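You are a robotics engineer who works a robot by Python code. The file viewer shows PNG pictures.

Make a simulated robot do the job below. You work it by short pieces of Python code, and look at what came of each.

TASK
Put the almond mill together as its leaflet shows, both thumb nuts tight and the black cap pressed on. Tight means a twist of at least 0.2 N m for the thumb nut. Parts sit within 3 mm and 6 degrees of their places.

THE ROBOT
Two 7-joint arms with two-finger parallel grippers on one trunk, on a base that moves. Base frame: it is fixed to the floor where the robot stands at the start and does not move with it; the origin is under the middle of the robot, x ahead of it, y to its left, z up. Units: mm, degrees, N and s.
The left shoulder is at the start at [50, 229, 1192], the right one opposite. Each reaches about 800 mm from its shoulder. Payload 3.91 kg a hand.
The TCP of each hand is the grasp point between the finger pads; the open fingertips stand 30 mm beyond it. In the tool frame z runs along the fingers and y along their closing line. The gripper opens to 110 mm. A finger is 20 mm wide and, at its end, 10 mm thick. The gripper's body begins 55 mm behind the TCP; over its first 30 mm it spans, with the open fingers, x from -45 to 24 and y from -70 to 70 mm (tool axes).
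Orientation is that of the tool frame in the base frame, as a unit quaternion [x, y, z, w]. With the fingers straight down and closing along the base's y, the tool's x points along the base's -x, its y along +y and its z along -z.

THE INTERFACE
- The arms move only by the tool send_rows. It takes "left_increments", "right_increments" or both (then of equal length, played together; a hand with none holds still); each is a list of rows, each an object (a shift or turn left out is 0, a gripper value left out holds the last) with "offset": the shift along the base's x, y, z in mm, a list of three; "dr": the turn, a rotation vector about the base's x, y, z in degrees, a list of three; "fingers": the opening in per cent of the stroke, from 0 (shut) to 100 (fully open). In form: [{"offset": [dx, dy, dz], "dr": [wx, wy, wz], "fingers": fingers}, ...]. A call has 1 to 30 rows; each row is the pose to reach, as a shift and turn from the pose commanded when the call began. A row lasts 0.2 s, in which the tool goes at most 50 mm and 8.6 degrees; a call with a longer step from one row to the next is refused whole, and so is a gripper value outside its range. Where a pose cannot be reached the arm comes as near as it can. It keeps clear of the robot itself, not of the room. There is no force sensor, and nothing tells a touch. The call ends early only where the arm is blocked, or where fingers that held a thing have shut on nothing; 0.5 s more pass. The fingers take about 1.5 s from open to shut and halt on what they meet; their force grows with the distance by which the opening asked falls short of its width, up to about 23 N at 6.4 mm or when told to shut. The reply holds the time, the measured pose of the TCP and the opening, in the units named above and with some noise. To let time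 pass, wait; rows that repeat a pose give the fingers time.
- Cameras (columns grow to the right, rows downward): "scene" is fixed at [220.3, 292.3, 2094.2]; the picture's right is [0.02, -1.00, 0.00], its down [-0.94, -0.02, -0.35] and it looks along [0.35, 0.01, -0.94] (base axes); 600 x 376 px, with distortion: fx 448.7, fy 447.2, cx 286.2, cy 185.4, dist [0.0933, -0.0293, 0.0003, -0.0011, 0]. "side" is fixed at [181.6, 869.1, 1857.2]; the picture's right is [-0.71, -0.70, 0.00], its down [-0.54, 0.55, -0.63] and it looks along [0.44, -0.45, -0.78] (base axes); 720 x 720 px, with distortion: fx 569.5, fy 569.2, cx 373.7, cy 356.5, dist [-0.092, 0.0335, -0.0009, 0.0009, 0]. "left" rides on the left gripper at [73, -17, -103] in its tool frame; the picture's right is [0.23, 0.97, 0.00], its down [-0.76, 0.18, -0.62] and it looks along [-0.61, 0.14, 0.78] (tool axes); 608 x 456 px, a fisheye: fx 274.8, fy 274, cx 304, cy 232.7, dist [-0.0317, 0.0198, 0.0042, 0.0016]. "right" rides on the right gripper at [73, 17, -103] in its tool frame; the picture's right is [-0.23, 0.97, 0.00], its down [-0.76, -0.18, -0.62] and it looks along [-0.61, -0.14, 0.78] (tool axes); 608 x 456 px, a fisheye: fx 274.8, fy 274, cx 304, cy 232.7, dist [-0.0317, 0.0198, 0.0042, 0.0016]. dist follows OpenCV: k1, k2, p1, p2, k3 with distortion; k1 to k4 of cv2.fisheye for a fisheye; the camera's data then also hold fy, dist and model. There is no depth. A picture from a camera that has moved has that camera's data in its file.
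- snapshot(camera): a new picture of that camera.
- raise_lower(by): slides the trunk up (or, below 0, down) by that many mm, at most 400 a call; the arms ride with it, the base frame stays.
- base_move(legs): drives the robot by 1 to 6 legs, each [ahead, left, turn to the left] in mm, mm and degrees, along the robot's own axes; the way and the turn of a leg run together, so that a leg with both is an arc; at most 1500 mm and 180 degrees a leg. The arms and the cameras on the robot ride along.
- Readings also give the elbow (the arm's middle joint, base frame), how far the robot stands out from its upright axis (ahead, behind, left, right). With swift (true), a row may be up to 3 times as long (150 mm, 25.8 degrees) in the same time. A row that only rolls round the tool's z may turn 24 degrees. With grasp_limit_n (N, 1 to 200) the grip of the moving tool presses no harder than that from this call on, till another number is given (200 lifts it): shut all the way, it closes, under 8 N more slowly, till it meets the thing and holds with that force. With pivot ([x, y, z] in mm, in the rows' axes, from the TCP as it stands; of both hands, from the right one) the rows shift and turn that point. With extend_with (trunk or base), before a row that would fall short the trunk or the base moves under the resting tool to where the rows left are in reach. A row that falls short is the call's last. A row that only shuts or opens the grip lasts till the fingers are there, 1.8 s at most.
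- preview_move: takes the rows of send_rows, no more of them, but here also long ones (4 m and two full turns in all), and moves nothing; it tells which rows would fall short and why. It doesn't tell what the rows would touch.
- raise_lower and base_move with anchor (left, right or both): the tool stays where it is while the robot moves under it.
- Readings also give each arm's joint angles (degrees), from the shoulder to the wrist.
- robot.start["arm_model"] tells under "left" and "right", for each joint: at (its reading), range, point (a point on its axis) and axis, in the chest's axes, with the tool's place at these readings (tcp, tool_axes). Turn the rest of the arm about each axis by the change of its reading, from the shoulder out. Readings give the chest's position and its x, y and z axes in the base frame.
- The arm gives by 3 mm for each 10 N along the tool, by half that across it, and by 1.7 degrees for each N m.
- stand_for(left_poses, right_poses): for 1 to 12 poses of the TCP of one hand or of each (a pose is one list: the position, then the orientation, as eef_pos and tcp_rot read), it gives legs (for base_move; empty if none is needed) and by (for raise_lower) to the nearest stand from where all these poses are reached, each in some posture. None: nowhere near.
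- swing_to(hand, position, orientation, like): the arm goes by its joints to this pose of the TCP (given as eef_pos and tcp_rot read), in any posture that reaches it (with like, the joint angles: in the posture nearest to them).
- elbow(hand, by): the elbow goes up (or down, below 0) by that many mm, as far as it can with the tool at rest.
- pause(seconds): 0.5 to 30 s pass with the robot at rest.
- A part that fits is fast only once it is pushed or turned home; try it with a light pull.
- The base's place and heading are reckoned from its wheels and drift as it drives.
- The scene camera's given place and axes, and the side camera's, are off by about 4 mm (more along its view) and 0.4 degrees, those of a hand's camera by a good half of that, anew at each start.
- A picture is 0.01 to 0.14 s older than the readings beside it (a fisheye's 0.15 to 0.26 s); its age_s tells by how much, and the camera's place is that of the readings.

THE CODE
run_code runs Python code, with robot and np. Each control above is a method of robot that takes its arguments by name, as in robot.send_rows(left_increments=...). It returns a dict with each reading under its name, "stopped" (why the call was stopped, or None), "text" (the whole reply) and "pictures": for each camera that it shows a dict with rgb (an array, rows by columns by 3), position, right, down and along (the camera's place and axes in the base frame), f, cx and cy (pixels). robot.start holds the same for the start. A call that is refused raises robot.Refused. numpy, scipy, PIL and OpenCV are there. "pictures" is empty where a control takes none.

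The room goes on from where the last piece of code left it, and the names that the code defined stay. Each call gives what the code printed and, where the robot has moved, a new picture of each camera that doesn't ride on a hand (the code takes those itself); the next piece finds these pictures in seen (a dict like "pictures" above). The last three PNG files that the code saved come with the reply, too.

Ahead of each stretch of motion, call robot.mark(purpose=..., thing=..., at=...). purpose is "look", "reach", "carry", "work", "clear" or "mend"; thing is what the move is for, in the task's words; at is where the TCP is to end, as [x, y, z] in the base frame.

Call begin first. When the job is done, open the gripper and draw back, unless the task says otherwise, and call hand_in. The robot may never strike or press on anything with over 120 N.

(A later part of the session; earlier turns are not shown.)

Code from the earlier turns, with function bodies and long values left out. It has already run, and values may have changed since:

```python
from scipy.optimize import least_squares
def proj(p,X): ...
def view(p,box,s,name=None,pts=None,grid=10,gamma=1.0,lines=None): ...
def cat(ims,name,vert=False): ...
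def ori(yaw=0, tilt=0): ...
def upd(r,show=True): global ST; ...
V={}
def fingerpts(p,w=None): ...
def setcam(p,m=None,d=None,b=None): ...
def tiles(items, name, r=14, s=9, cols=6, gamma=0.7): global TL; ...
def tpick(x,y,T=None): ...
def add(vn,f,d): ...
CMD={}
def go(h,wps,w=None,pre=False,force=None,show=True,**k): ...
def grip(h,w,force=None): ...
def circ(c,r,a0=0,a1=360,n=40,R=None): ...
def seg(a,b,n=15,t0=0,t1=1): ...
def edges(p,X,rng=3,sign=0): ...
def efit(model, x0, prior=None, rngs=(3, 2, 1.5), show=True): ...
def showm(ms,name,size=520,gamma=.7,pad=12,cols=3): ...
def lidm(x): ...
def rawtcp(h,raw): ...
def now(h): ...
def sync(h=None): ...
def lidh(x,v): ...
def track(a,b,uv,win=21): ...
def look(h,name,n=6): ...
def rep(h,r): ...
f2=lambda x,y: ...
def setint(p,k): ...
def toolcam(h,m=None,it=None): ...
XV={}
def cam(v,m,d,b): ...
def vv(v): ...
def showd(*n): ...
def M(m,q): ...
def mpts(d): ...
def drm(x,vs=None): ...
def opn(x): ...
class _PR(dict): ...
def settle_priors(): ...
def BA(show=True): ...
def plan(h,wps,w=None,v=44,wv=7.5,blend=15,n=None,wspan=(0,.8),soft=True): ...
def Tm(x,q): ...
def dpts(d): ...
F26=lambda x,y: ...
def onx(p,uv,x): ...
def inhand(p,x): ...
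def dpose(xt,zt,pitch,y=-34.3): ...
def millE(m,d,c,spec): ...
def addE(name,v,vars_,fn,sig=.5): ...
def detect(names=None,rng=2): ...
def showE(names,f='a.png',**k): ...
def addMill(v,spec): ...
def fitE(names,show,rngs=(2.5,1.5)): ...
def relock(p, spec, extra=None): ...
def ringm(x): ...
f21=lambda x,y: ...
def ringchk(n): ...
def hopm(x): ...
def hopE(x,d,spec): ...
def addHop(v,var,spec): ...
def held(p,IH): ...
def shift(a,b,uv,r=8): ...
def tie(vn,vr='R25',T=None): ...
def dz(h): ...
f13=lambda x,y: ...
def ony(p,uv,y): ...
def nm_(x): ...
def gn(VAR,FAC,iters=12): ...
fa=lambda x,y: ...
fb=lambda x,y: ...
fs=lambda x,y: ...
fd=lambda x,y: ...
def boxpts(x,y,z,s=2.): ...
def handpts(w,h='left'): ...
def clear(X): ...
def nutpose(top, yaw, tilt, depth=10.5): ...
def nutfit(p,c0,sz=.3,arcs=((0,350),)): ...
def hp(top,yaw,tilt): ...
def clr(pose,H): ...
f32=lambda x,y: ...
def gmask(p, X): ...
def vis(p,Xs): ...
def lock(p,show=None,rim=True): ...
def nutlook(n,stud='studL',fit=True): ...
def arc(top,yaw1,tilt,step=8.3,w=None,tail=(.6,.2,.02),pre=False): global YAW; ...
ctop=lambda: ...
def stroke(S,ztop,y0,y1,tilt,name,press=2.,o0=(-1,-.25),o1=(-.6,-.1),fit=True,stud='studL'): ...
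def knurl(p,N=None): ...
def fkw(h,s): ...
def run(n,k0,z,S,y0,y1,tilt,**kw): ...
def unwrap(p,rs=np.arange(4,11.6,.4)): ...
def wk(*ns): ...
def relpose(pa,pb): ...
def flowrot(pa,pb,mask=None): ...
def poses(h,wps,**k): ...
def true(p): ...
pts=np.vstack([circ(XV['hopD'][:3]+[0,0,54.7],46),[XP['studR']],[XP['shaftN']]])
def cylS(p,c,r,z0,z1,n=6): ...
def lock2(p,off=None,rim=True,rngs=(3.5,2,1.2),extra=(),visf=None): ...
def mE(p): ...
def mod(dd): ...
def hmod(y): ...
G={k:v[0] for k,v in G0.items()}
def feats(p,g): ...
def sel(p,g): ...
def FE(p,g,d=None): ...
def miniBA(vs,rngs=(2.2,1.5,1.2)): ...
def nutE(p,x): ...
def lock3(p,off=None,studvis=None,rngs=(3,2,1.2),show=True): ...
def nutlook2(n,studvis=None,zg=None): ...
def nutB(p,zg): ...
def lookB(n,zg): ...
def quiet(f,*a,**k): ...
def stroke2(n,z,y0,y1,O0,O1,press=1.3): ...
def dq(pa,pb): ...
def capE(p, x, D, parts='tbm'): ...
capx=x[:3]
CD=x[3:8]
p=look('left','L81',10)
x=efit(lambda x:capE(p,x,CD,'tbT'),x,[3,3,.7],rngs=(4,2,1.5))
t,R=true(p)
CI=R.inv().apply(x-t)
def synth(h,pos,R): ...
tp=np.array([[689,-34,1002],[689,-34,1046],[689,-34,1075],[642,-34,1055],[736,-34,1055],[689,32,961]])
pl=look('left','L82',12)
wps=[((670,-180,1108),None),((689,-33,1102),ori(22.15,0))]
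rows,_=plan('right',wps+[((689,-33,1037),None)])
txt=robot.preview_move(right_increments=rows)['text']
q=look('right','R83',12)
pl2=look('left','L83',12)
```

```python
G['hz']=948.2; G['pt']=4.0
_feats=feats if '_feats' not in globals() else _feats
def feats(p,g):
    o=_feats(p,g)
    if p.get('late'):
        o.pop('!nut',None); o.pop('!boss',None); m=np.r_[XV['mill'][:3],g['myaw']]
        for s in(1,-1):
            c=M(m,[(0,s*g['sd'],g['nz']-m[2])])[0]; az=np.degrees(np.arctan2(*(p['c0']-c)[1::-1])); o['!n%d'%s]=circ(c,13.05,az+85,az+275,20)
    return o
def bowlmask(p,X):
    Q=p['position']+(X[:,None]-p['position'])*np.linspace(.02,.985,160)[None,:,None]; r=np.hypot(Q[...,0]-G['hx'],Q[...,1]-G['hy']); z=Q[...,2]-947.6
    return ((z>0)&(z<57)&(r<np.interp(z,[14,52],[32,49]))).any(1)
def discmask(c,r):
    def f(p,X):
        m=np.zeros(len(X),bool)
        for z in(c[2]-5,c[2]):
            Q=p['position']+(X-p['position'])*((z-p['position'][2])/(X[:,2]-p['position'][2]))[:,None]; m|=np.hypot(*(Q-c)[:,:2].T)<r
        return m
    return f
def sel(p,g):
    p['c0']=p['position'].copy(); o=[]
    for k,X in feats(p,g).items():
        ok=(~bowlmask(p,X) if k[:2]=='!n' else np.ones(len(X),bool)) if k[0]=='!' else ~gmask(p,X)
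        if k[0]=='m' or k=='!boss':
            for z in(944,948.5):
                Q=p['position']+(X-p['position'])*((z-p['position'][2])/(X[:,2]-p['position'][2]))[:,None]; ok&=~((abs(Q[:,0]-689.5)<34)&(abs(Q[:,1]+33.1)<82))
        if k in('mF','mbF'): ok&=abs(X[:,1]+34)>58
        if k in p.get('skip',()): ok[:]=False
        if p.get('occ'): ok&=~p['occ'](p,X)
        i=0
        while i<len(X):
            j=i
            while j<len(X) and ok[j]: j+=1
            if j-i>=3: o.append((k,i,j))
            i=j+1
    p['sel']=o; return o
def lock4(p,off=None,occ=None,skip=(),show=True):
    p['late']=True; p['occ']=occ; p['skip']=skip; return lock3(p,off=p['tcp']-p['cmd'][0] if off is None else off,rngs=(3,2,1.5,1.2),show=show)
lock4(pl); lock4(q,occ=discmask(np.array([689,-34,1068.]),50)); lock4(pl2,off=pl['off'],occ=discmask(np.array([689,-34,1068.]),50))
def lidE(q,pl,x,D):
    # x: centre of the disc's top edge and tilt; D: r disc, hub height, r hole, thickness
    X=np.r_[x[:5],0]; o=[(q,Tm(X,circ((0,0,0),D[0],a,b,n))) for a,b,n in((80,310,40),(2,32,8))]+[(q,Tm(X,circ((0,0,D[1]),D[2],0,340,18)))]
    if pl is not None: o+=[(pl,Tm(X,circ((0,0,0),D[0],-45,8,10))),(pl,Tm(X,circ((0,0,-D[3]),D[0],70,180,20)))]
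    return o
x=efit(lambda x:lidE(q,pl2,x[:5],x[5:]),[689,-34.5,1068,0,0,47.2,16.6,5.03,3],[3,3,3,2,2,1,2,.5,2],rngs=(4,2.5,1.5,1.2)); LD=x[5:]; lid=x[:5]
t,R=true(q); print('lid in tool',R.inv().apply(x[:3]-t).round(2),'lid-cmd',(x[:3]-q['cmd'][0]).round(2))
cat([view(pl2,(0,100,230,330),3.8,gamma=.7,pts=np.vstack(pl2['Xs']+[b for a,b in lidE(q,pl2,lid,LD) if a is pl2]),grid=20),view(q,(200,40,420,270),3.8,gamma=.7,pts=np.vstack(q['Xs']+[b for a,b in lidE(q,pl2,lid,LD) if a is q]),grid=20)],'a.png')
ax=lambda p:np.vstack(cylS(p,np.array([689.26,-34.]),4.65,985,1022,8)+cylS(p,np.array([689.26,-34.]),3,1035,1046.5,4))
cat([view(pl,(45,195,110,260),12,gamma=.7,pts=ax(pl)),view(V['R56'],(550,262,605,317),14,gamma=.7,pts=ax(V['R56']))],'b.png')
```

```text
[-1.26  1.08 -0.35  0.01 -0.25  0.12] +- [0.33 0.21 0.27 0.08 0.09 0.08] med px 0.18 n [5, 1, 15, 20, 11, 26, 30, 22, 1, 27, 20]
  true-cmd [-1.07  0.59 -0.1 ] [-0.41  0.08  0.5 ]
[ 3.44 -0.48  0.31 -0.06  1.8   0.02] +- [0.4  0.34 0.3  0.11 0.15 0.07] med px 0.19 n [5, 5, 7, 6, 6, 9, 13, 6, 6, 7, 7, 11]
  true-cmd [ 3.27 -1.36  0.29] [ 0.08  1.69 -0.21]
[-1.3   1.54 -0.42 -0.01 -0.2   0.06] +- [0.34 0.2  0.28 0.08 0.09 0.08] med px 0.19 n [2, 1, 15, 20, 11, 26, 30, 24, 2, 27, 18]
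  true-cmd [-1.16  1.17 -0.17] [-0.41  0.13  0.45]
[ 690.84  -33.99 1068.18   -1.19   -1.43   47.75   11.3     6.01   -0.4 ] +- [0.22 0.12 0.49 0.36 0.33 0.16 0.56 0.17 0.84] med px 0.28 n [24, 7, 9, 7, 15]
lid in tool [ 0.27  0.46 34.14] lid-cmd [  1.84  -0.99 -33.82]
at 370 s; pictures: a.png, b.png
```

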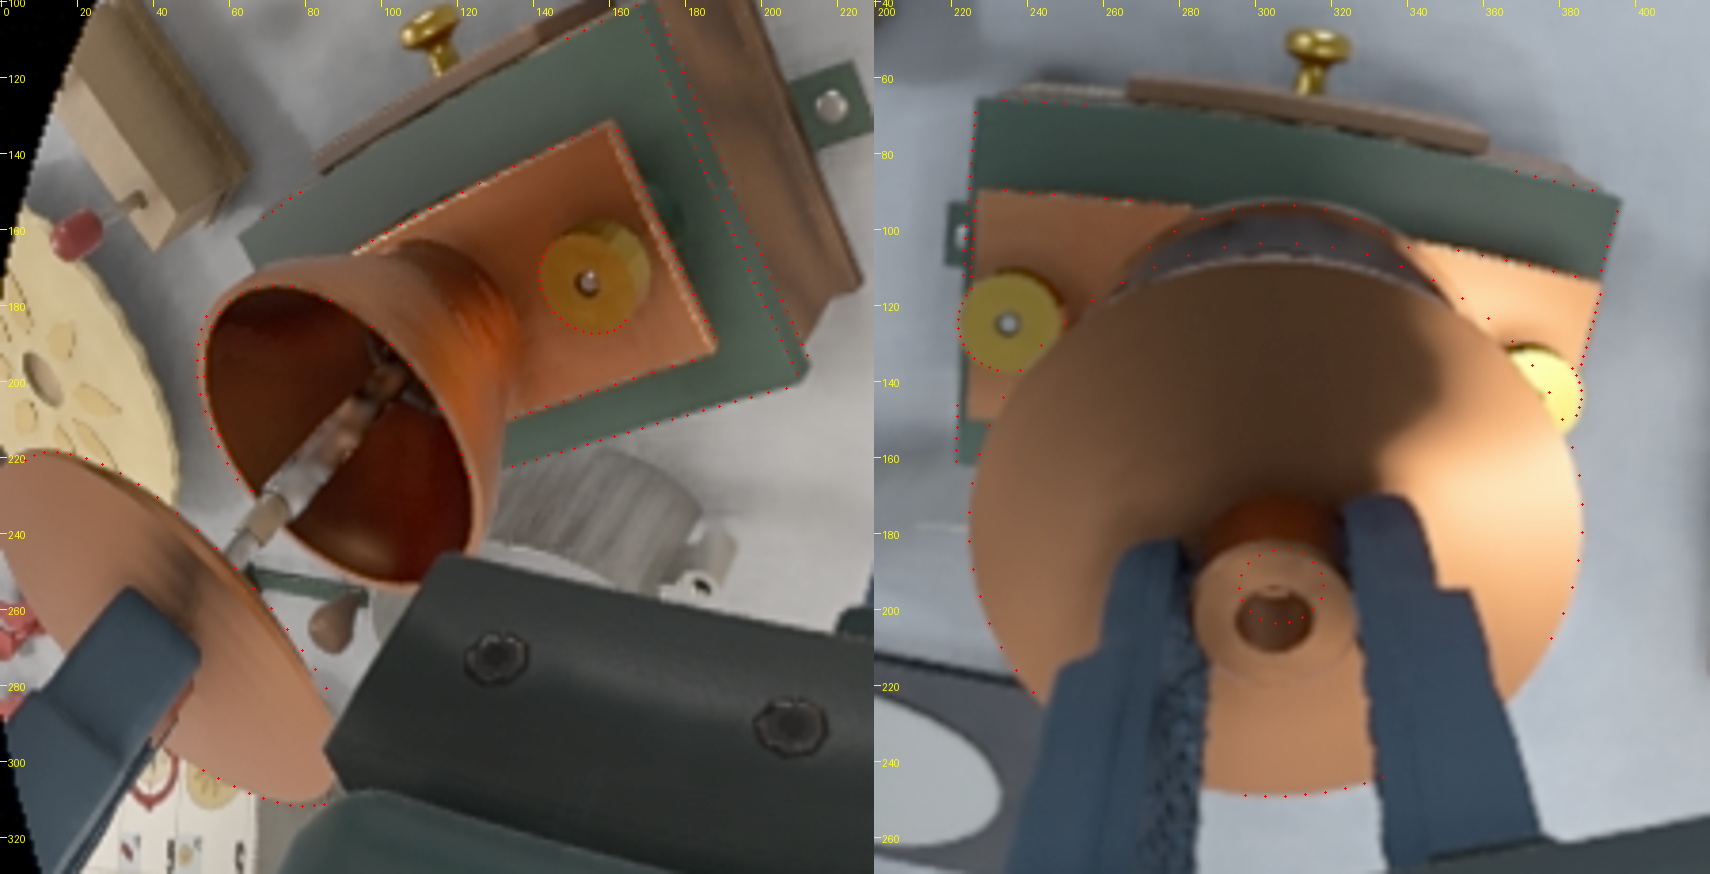

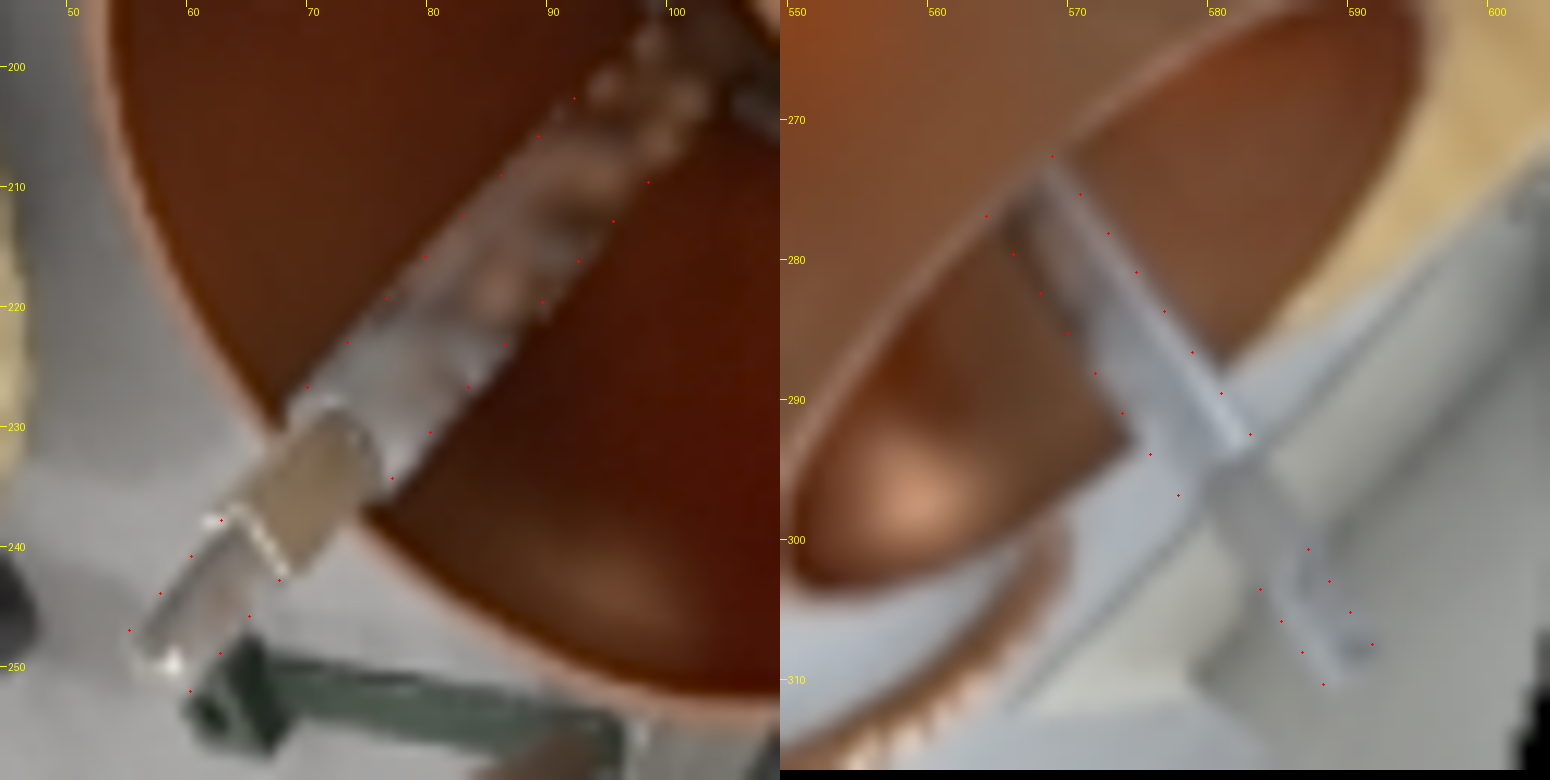

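```python
def efit(model,x0,prior=None,rngs=(3,2,1.5),show=True,xi=None):
    x0=np.array(x0,float); x=x0.copy() if xi is None else np.array(xi,float); prior=np.full(len(x),20.) if prior is None else np.array(prior,float)
    for rng in rngs:
        E=[edges(m[0],m[1],rng,*m[2:]) for m in model(x)]; n=sum(int(e[2].sum()) for e in E)
        def f(y):
            r=np.concatenate([((proj(m[0],m[1])-e)*nr).sum(1)[ok]/.4 for m,(e,nr,ok) in zip(model(y),E)])
            return np.r_[r*np.sqrt(2/(1+np.sqrt(1+r*r))),(y-x0)/prior]
        s=least_squares(f,x); x=s.x
    if show: print(x.round(2),'+-',np.sqrt(np.diag(np.linalg.pinv(s.jac.T@s.jac))).round(2),'med px',(np.median(abs(s.fun[:n]))*.4).round(2),'n',[int(e[2].sum()) for e in E])
    return x
_feats2=feats
def feats(p,g):
    o=_feats2(p,g)
    if p.get('late') and np.hypot(p['c0'][0]-689.5,p['c0'][1]+33.3)<100:
        az=np.degrees(np.arctan2(p['c0'][1]+33,p['c0'][0]-689.5)); o['rn']=circ((g['hx'],g['hy'],g['rz']-2),g['ro'],az-80,az+80,30)
    return o
q=V['R83']; lock4(q,off=np.array([-1.,-.5,0]),occ=discmask(np.array([689,-34,1068.]),50),skip=('ri','mR','mL'))
x=efit(lambda x:lidE(q,pl2,x[:5],x[5:]),[688,-33.5,1068,0,0,47.2,16.6,5.03,2.5],[3,3,3,1,1,1,1,.3,1],rngs=(5,3,2,1.5,1.2)); LD=x[5:]; lid=x[:5]
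t,R=true(q); print('lid in tool',R.inv().apply(x[:3]-t).round(2),'lid-cmd',(x[:3]-q['cmd'][0]).round(2))
def showlid(q,pl2,lid): cat([view(pl2,(0,100,230,330),3.8,gamma=.7,pts=np.vstack(pl2['Xs']+[b for a,b in lidE(q,pl2,lid,LD) if a is pl2]),grid=20),view(q,(190,40,420,270),3.8,gamma=.7,pts=np.vstack(q['Xs']+[b for a,b in lidE(q,pl2,lid,LD) if a is q]),grid=20)],'a.png')
showlid(q,pl2,lid)
def shE(vs,x):
    o=[]
    for p in vs:
        for r,z0,z1,n in((x[2],998,1021,10),(x[3],1038,1044,4)):
            for X in cylS(p,np.array([689.26,-34.]),r,z0,z1,n): o.append((p,X+np.outer((X[:,2]-920)/126,[x[0],x[1],0])))
    return o
sh=efit(lambda x:shE([pl,V['L50a'],V['L51b'],V['L42b']],x),[0,0,4.65,3],[2,2,.5,.5],rngs=(2.5,1.5,1.2)); efit(lambda x:shE([pl,V['R56']],x),[0,0,4.65,3],[2,2,.5,.5],rngs=(1.5,1.2))
```

```text
[-2.09 -0.74  1.33  0.05 -0.06  0.05] +- [0.21 0.25 0.31 0.09 0.08 0.09] med px 0.35 n [1, 4, 7, 6, 9, 5, 7, 11, 16]
  true-cmd [-2.27 -1.63  1.31] [ 0.19 -0.16 -0.18]
[ 687.76  -34.58 1071.07   -0.07    0.39   47.3    15.29    5.49    3.53] +- [0.17 0.05 0.3  0.17 0.2  0.11 0.23 0.06 0.42] med px 0.24 n [37, 7, 18, 10, 17]
lid in tool [-0.85 -0.4  32.25] lid-cmd [ -1.24  -1.58 -30.93]
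[0.04 0.66 4.94 2.98] +- [0.04 0.24 0.03 0.03] med px 0.25 n [9, 10, 3, 4, 9, 8, 4, 4, 9, 8, 3, 2, 10, 6, 3, 4]
[0.15 0.44 5.02 3.09] +- [0.09 0.32 0.08 0.12] med px 0.11 n [9, 10, 3, 4, 10, 5, 2, 4]
at 370 s; pictures: a.png
```

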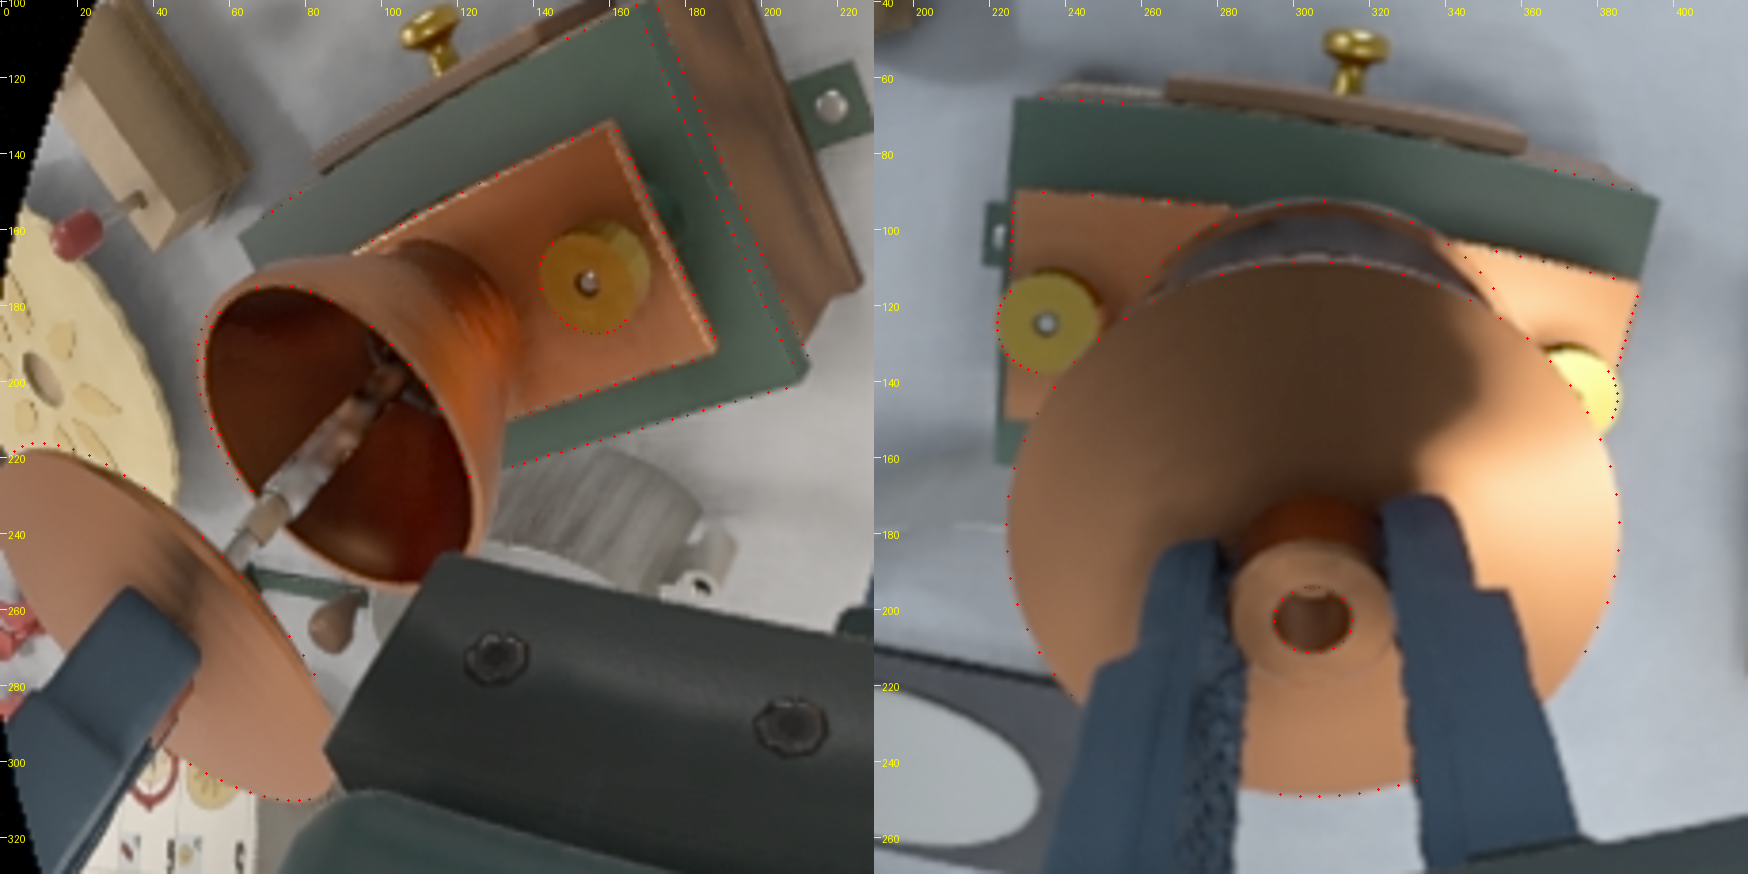

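```python
c=CMD['right'][0]+[1.2,1.1,0]
go('right',[(c-[0,0,10],None),(c-[0,0,26],None)],v=12,blend=2)
def lidlook(n,off=None):
    global q,pl2,lid
    q=look('right','R%d'%n,12); pl2=look('left','L%d'%n,12); c0=CMD['right'][0]+LOFF; oc=discmask(c0,50)
    lock4(pl2,off=pl['off'],occ=oc); lock4(q,off=ROFF,occ=oc,skip=('ri','mR','mL','rn'))
    x=efit(lambda x:lidE(q,pl2,x,LD),np.r_[c0,0,0],[3,3,3,1,1],rngs=(4,3,2,1.5,1.2)); lid=x
    xl=efit(lambda x:lidE(q,pl2,x,LD)[3:],x,[3,.01,3,.3,.3],rngs=(2,1.5,1.2)); xr=efit(lambda x:lidE(q,None,x,LD),x,[3,3,3,1,1],rngs=(2,1.5,1.2))
    t,R=true(q); print('lid in tool',R.inv().apply(xr[:3]-t).round(2),'lid-cmd',(x[:3]-q['cmd'][0]).round(2)); showlid(q,pl2,lid)
LOFF=np.array([-1.,-1.3,-31.5]); ROFF=np.array([-1.7,-1.3,.7]); lidlook(84)
```

```text
t 371.1 right cmd [ 690.2  -31.9 1076. ] cam- [-0.7 -0.   0.9] rd- [-1.2 -0.6  0.2] fk- [-0.8 -1.1  0.4] rerr [ 0.14 -0.12 -0.18] w 22.9 q [  99.   -7.  -85.   76.  -83.   96. -130.] up 96.0
[-0.73  1.52 -0.1  -0.01 -0.12 -0.1 ] +- [0.27 0.23 0.27 0.09 0.07 0.07] med px 0.19 n [3, 2, 15, 20, 11, 24, 30, 24, 1, 19, 20]
  true-cmd [-0.59  1.26  0.15] [-0.42  0.22  0.3 ]
[-0.49 -0.1   0.53  0.02  0.12 -0.  ] +- [0.24 0.26 0.24 0.1  0.1  0.07] med px 0.3 n [4, 4, 8, 6, 9, 7, 8, 13]
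  true-cmd [-1.46 -0.41  1.07] [ 0.16  0.   -0.19]
[ 689.37  -32.34 1045.24    0.51    0.86] +- [0.08 0.05 0.1  0.14 0.13] med px 0.21 n [30, 7, 18, 6, 19]
[ 689.57  -32.34 1045.24    0.62    0.72] +- [0.21 0.01 0.18 0.22 0.2 ] med px 0.19 n [6, 18]
[ 689.57  -32.29 1044.84    0.2     0.78] +- [0.09 0.05 0.15 0.18 0.17] med px 0.15 n [30, 7, 18]
lid in tool [-0.74 -0.38 32.22] lid-cmd [ -0.83  -0.44 -30.76]
at 371 s; pictures: scene, side, a.png
```

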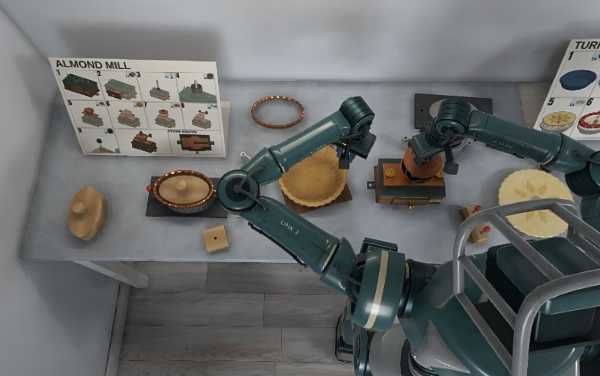

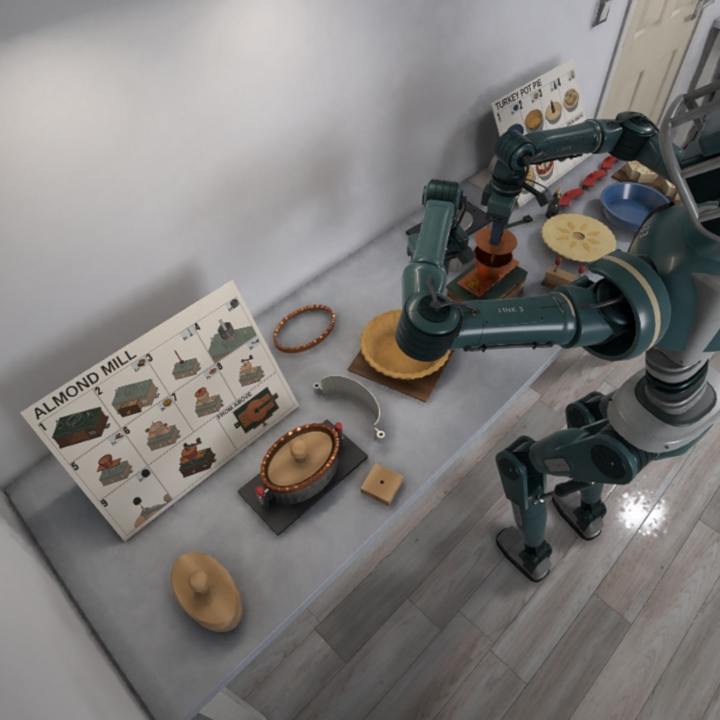

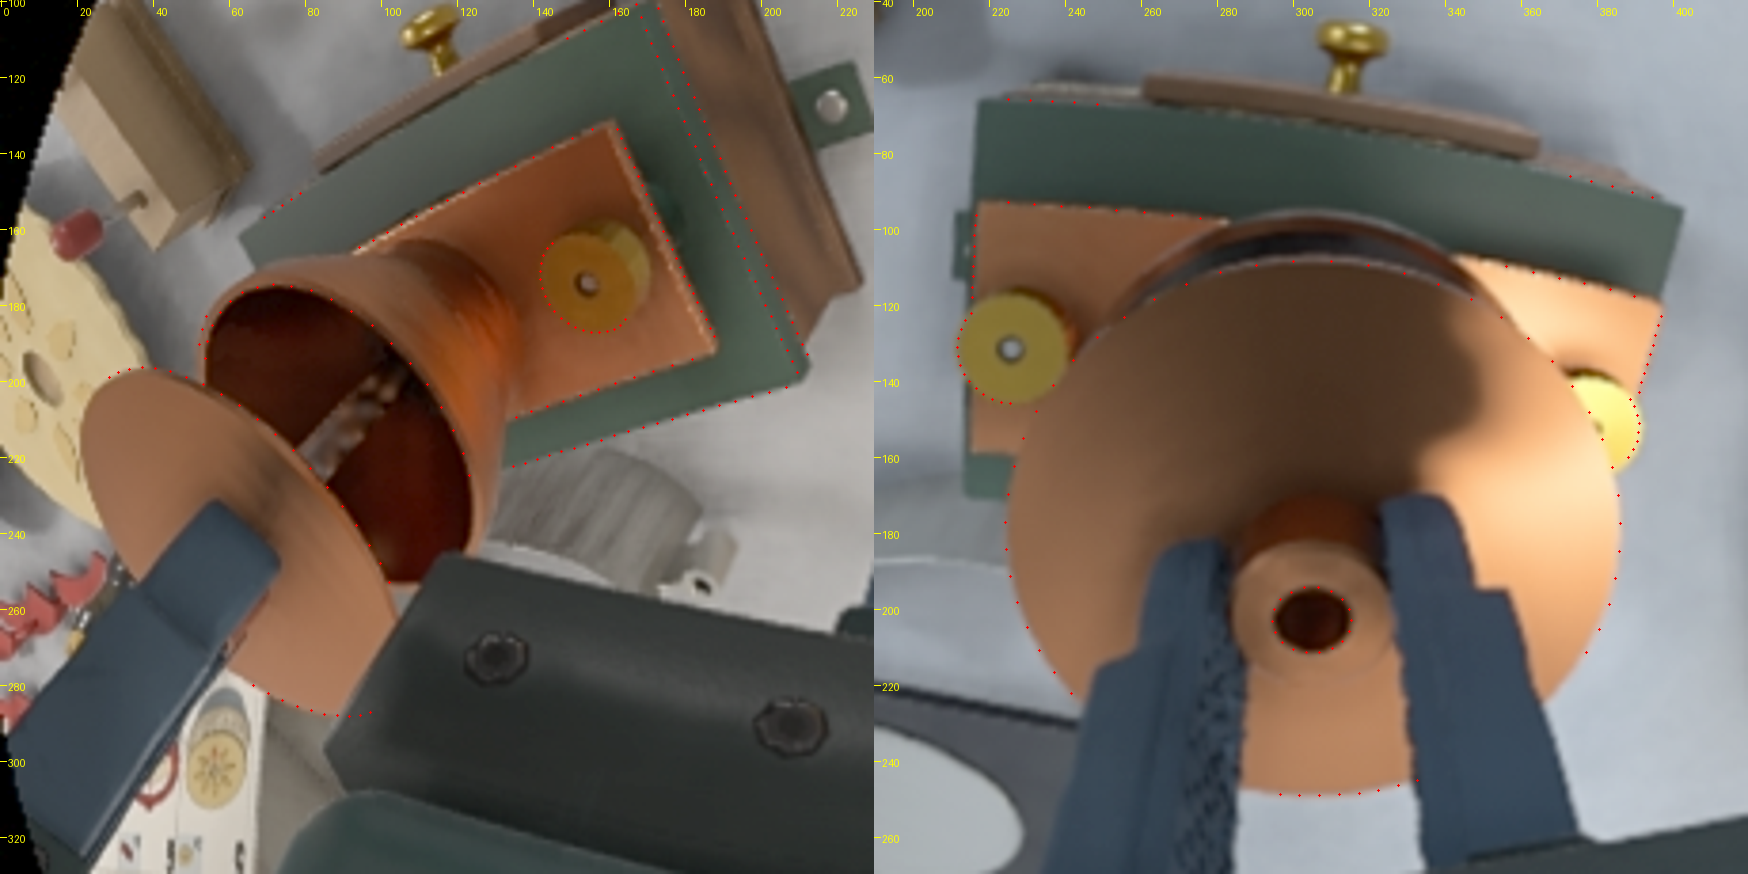

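```python
c=CMD['right'][0]+[-.05,-1.0,0]
go('right',[(c-[0,0,2.5],None),(c-[0,0,13],None)],v=5,blend=.6)
LOFF=np.array([-.8,-.5,-30.8]); ROFF=np.array([-1.4,-.5,1.]); lidlook(85)
view(q,(275,172,335,232),13,'b.png',gamma=.7,pts=circ((689.35,-33.45,1046.5),2.3,n=10))
```

```text
t 372.6 right cmd [ 690.2  -32.9 1063. ] cam- [-1.8 -1.1 -0.8] rd- [-0.5 -0.1 -0.1] fk- [-1.5 -1.3  0.5] rerr [ 0.13 -0.14 -0.12] w 22.9 q [  97.   -7.  -86.   77.  -84.   94. -130.] up 96.0
[-0.83  1.43 -0.09  0.03 -0.14 -0.07] +- [0.27 0.26 0.31 0.09 0.07 0.07] med px 0.2 n [3, 2, 15, 20, 11, 24, 30, 24, 11, 19]
  true-cmd [-0.69  1.17  0.16] [-0.38  0.19  0.33]
[-1.03  0.25  1.64  0.02  0.14 -0.07] +- [0.22 0.25 0.22 0.1  0.1  0.07] med px 0.37 n [4, 4, 8, 6, 9, 6, 9, 12]
  true-cmd [-2.18 -0.38  1.2 ] [ 0.15  0.   -0.19]
[ 688.42  -33.39 1032.51    0.48    0.85] +- [0.08 0.05 0.11 0.15 0.14] med px 0.24 n [33, 7, 18, 6, 18]
[ 688.65  -33.39 1032.52    0.53    0.79] +- [0.21 0.01 0.19 0.23 0.2 ] med px 0.2 n [6, 19]
[ 688.52  -33.33 1032.2     0.21    0.64] +- [0.09 0.05 0.15 0.19 0.18] med px 0.23 n [34, 7, 18]
lid in tool [-0.45 -0.33 31.99] lid-cmd [ -1.73  -0.49 -30.49]
at 373 s; pictures: scene, side, a.png, b.png
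```

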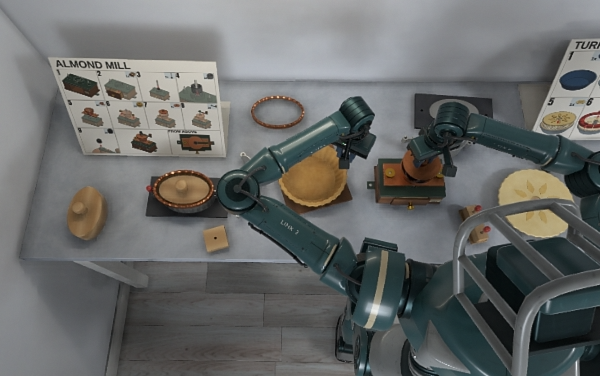

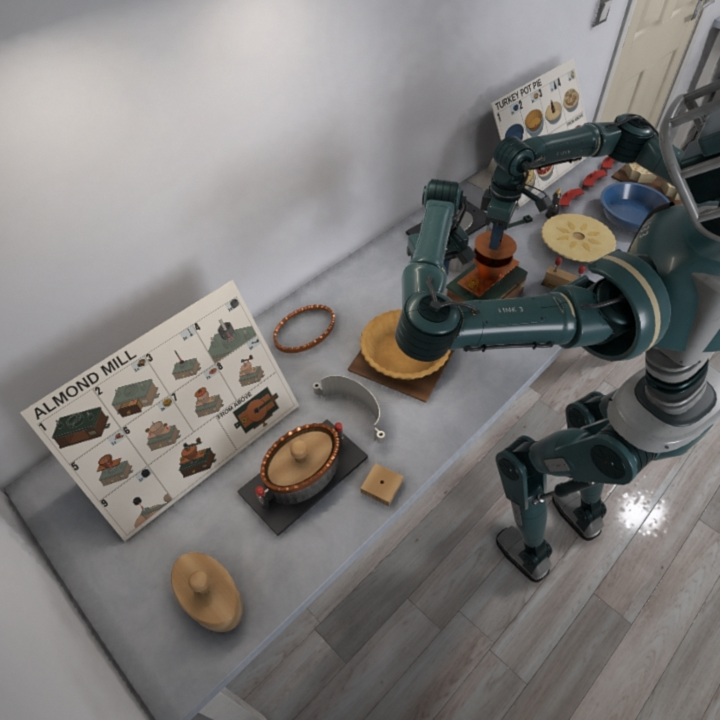

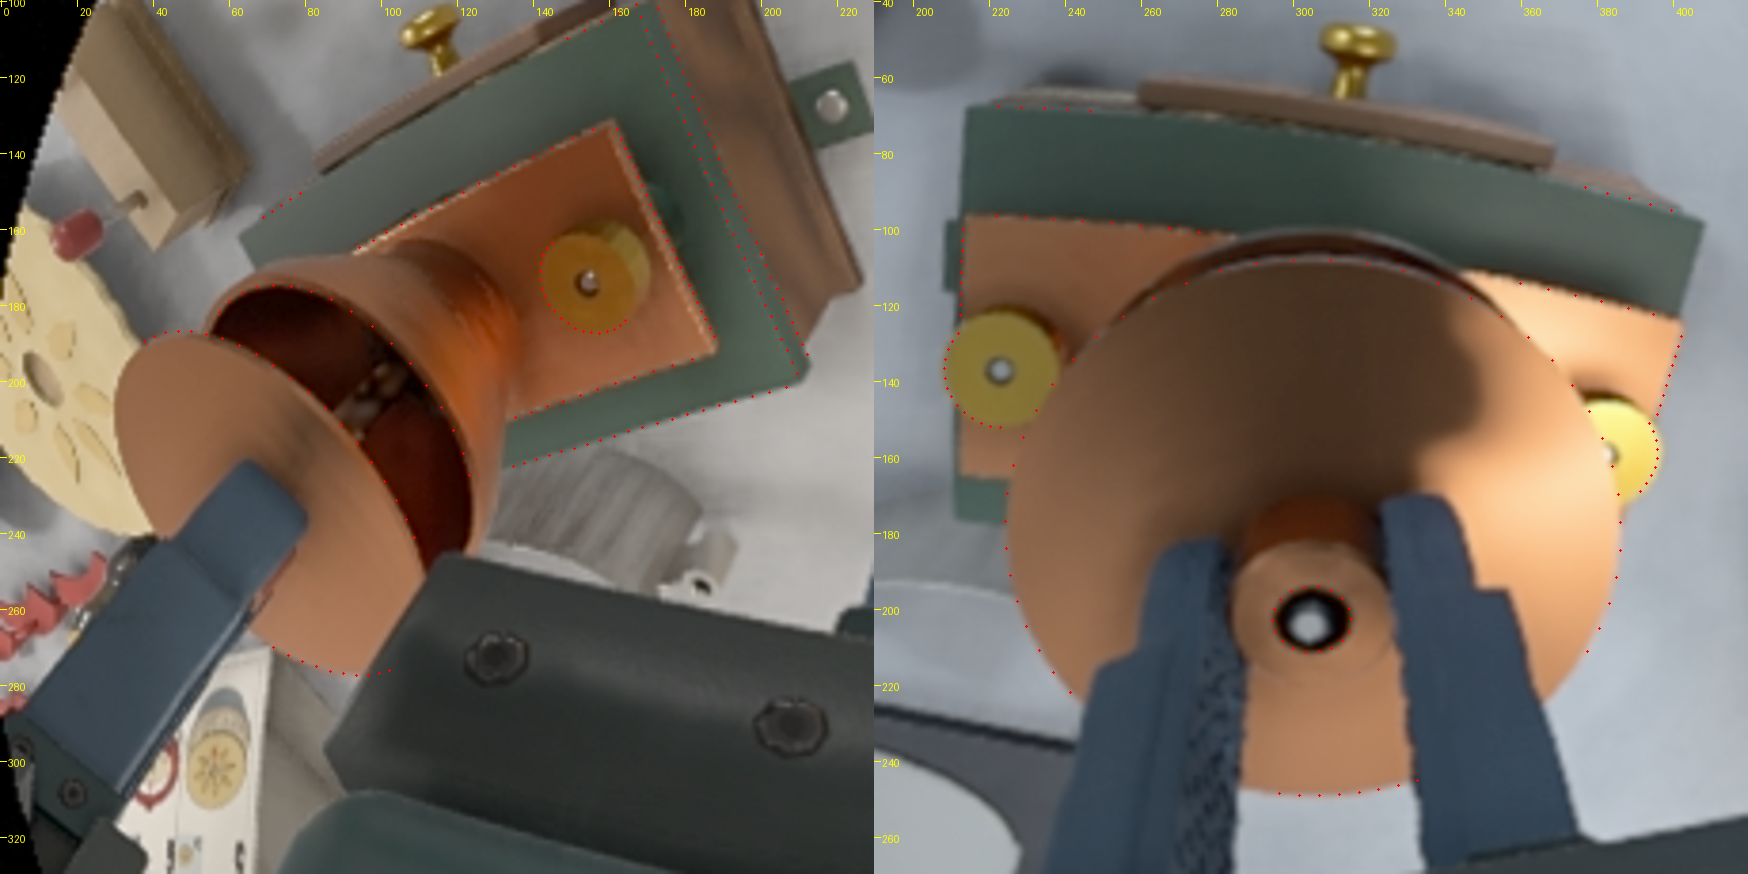

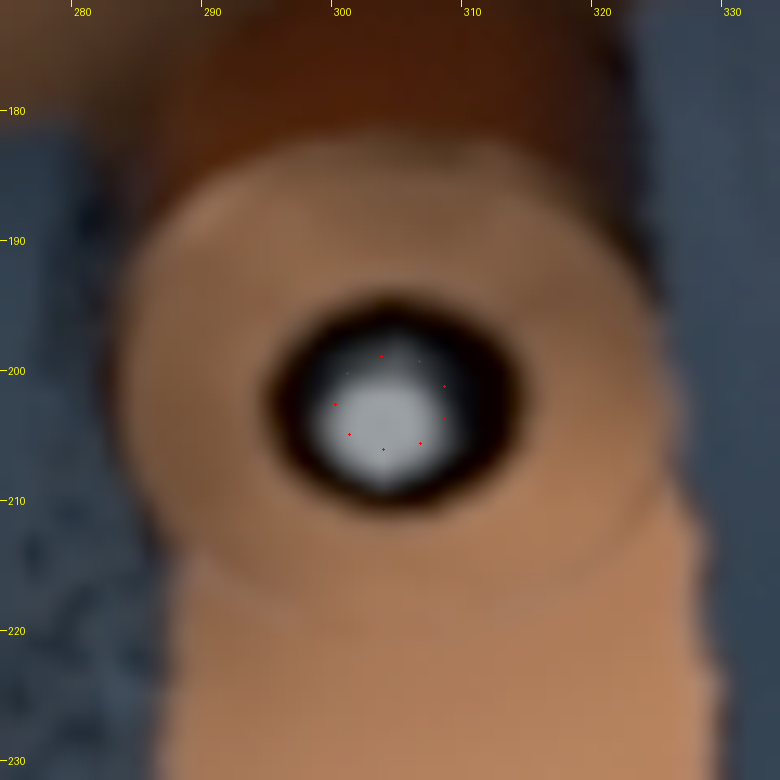

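```python
c=CMD['right'][0]+[.9,-.1,0]
go('right',[(c-[0,0,2.5],None),(c-[0,0,17],None)],v=6,blend=.6)
LOFF=np.array([-1.4,-.5,-30.6]); ROFF=np.array([-1.9,-.4,1.1]); lidlook(86)
```

```text
t 374.1 right cmd [ 691.1  -33.  1046. ] cam- [-0.  -0.4  1.5] rd- [-1.4 -0.4 -0.3] fk- [-1.2 -0.6  0.6] rerr [ 0.19 -0.1  -0.2 ] w 22.9 q [  96.   -7.  -87.   77.  -85.   93. -130.] up 96.0
[-0.66  1.43 -0.21  0.03 -0.07 -0.03] +- [0.28 0.27 0.34 0.09 0.08 0.07] med px 0.18 n [3, 2, 15, 20, 11, 25, 30, 23, 2, 19]
  true-cmd [-0.57  1.12  0.04] [-0.38  0.26  0.36]
[-0.81  0.27 -0.04 -0.01  0.15  0.04] +- [0.19 0.22 0.19 0.1  0.1  0.07] med px 0.4 n [4, 4, 8, 6, 9, 9, 11, 14]
  true-cmd [-1.49 -0.15  0.54] [ 0.18  0.05 -0.15]
[ 689.79  -33.19 1015.19    0.56    0.98] +- [0.08 0.05 0.11 0.14 0.14] med px 0.2 n [35, 7, 16, 9, 17]
[ 690.06  -33.19 1015.22    0.51    1.02] +- [0.23 0.01 0.19 0.22 0.2 ] med px 0.12 n [9, 19]
[ 689.97  -33.2  1014.63    0.27    0.62] +- [0.08 0.05 0.16 0.2  0.19] med px 0.24 n [34, 7, 15]
lid in tool [-0.35 -0.3  31.91] lid-cmd [ -1.26  -0.19 -30.81]
at 374 s; pictures: scene, side, a.png
```

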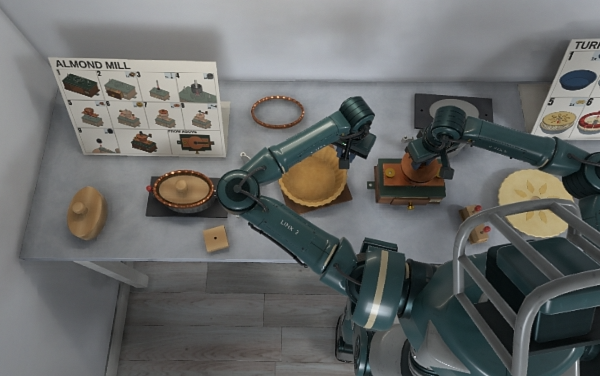

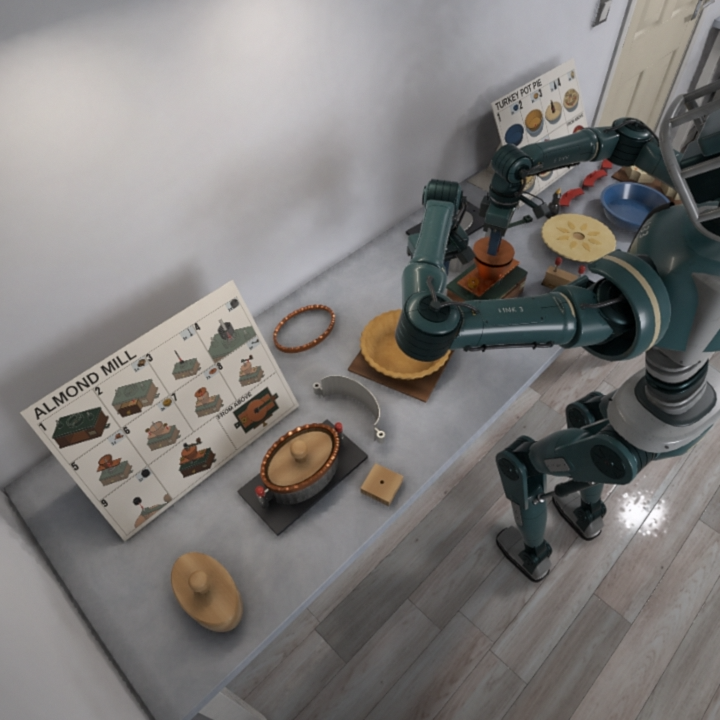

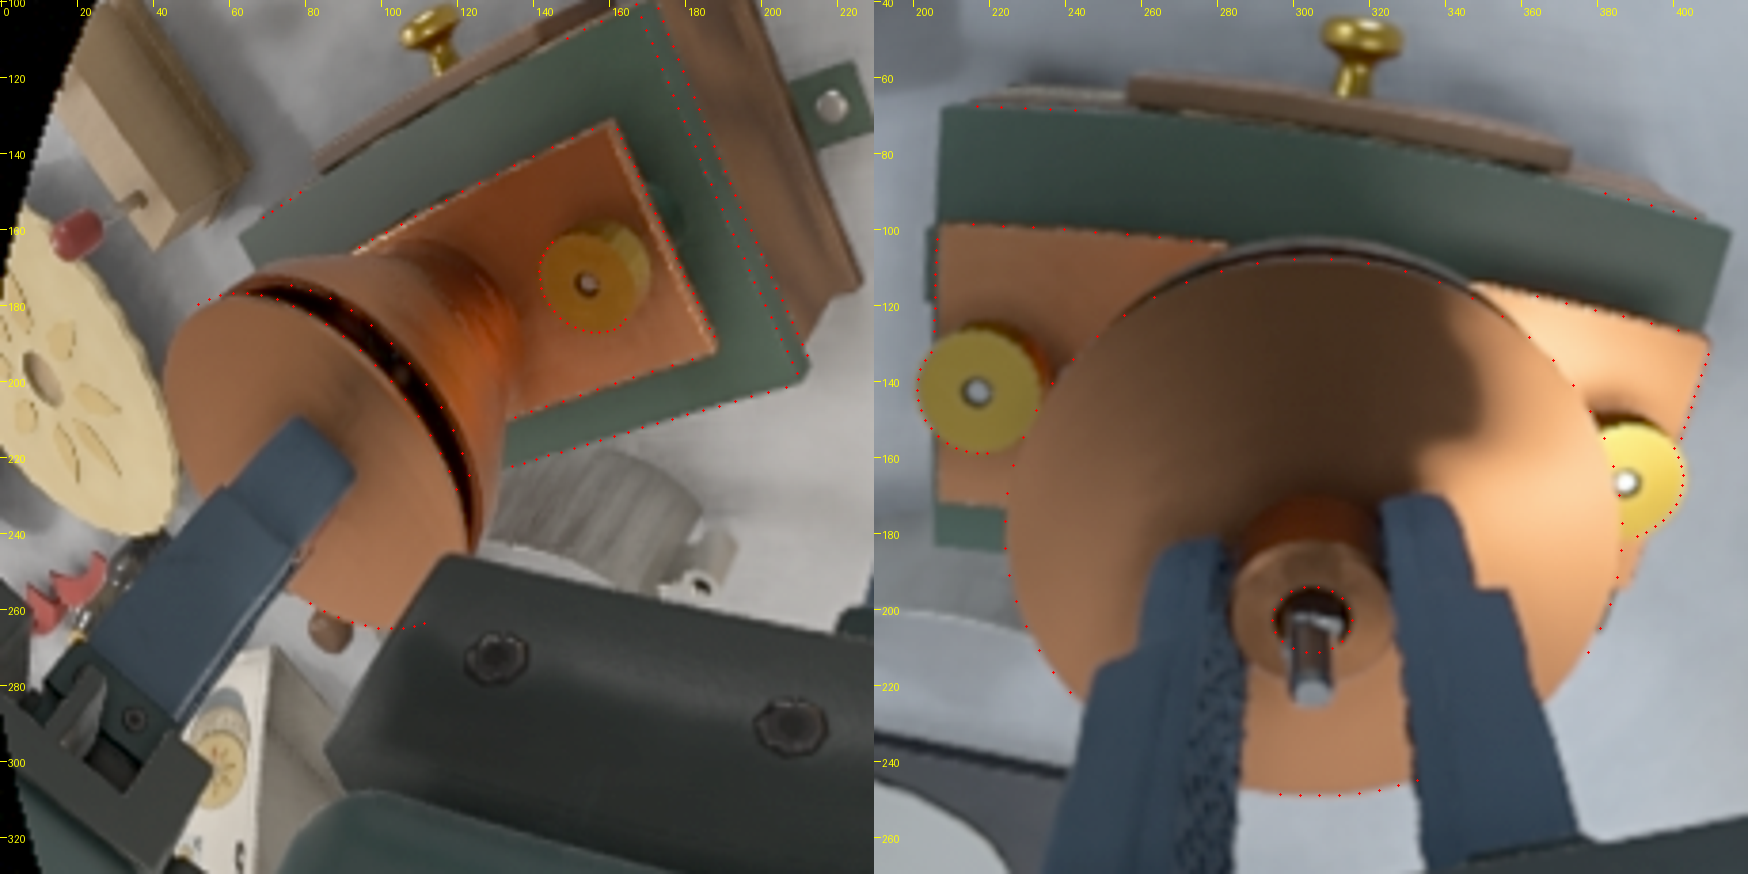

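```python
go('right',[(CMD['right'][0]+[-.1,-.1,-12],None)],v=5)
LOFF=np.array([-1.3,-.3,-29.3]); ROFF=np.array([-1.5,-.2,2.]); lidlook(87)
```

```text
t 375.6 right cmd [ 691.   -33.1 1034. ] cam- [-1.  -0.1  2.1] rd- [-1.2  0.   0.5] fk- [-1.4 -0.9  2.2] rerr [ 0.03 -0.1  -0.15] w 22.9 q [  95.   -7.  -88.   78.  -86.   92. -130.] up 96.0
[-0.84  1.47 -0.06  0.02 -0.09 -0.01] +- [0.28 0.28 0.36 0.09 0.08 0.07] med px 0.2 n [3, 2, 15, 20, 11, 23, 30, 24, 19]
  true-cmd [-0.84  1.15  0.21] [-0.39  0.23  0.38]
[-1.28  0.53  0.78 -0.03  0.1   0.04] +- [0.17 0.2  0.17 0.09 0.09 0.07] med px 0.27 n [4, 4, 8, 6, 3, 9, 4, 11, 15]
  true-cmd [-2.37  0.46  2.1 ] [ 0.01 -0.01 -0.11]
[ 688.67  -33.07 1005.95    1.61    1.94] +- [0.09 0.07 0.15 0.19 0.19] med px 0.4 n [28, 7, 8, 6, 19]
[ 689.17  -33.07 1006.19    1.58    1.73] +- [0.22 0.01 0.21 0.23 0.22] med px 0.12 n [7, 17]
[ 689.18  -32.8  1004.19    0.03    0.85] +- [0.08 0.05 0.16 0.19 0.18] med px 0.19 n [37, 7, 12]
lid in tool [-0.48 -0.37 31.91] lid-cmd [ -2.28   0.03 -28.05]
at 376 s; pictures: scene, side, a.png
```

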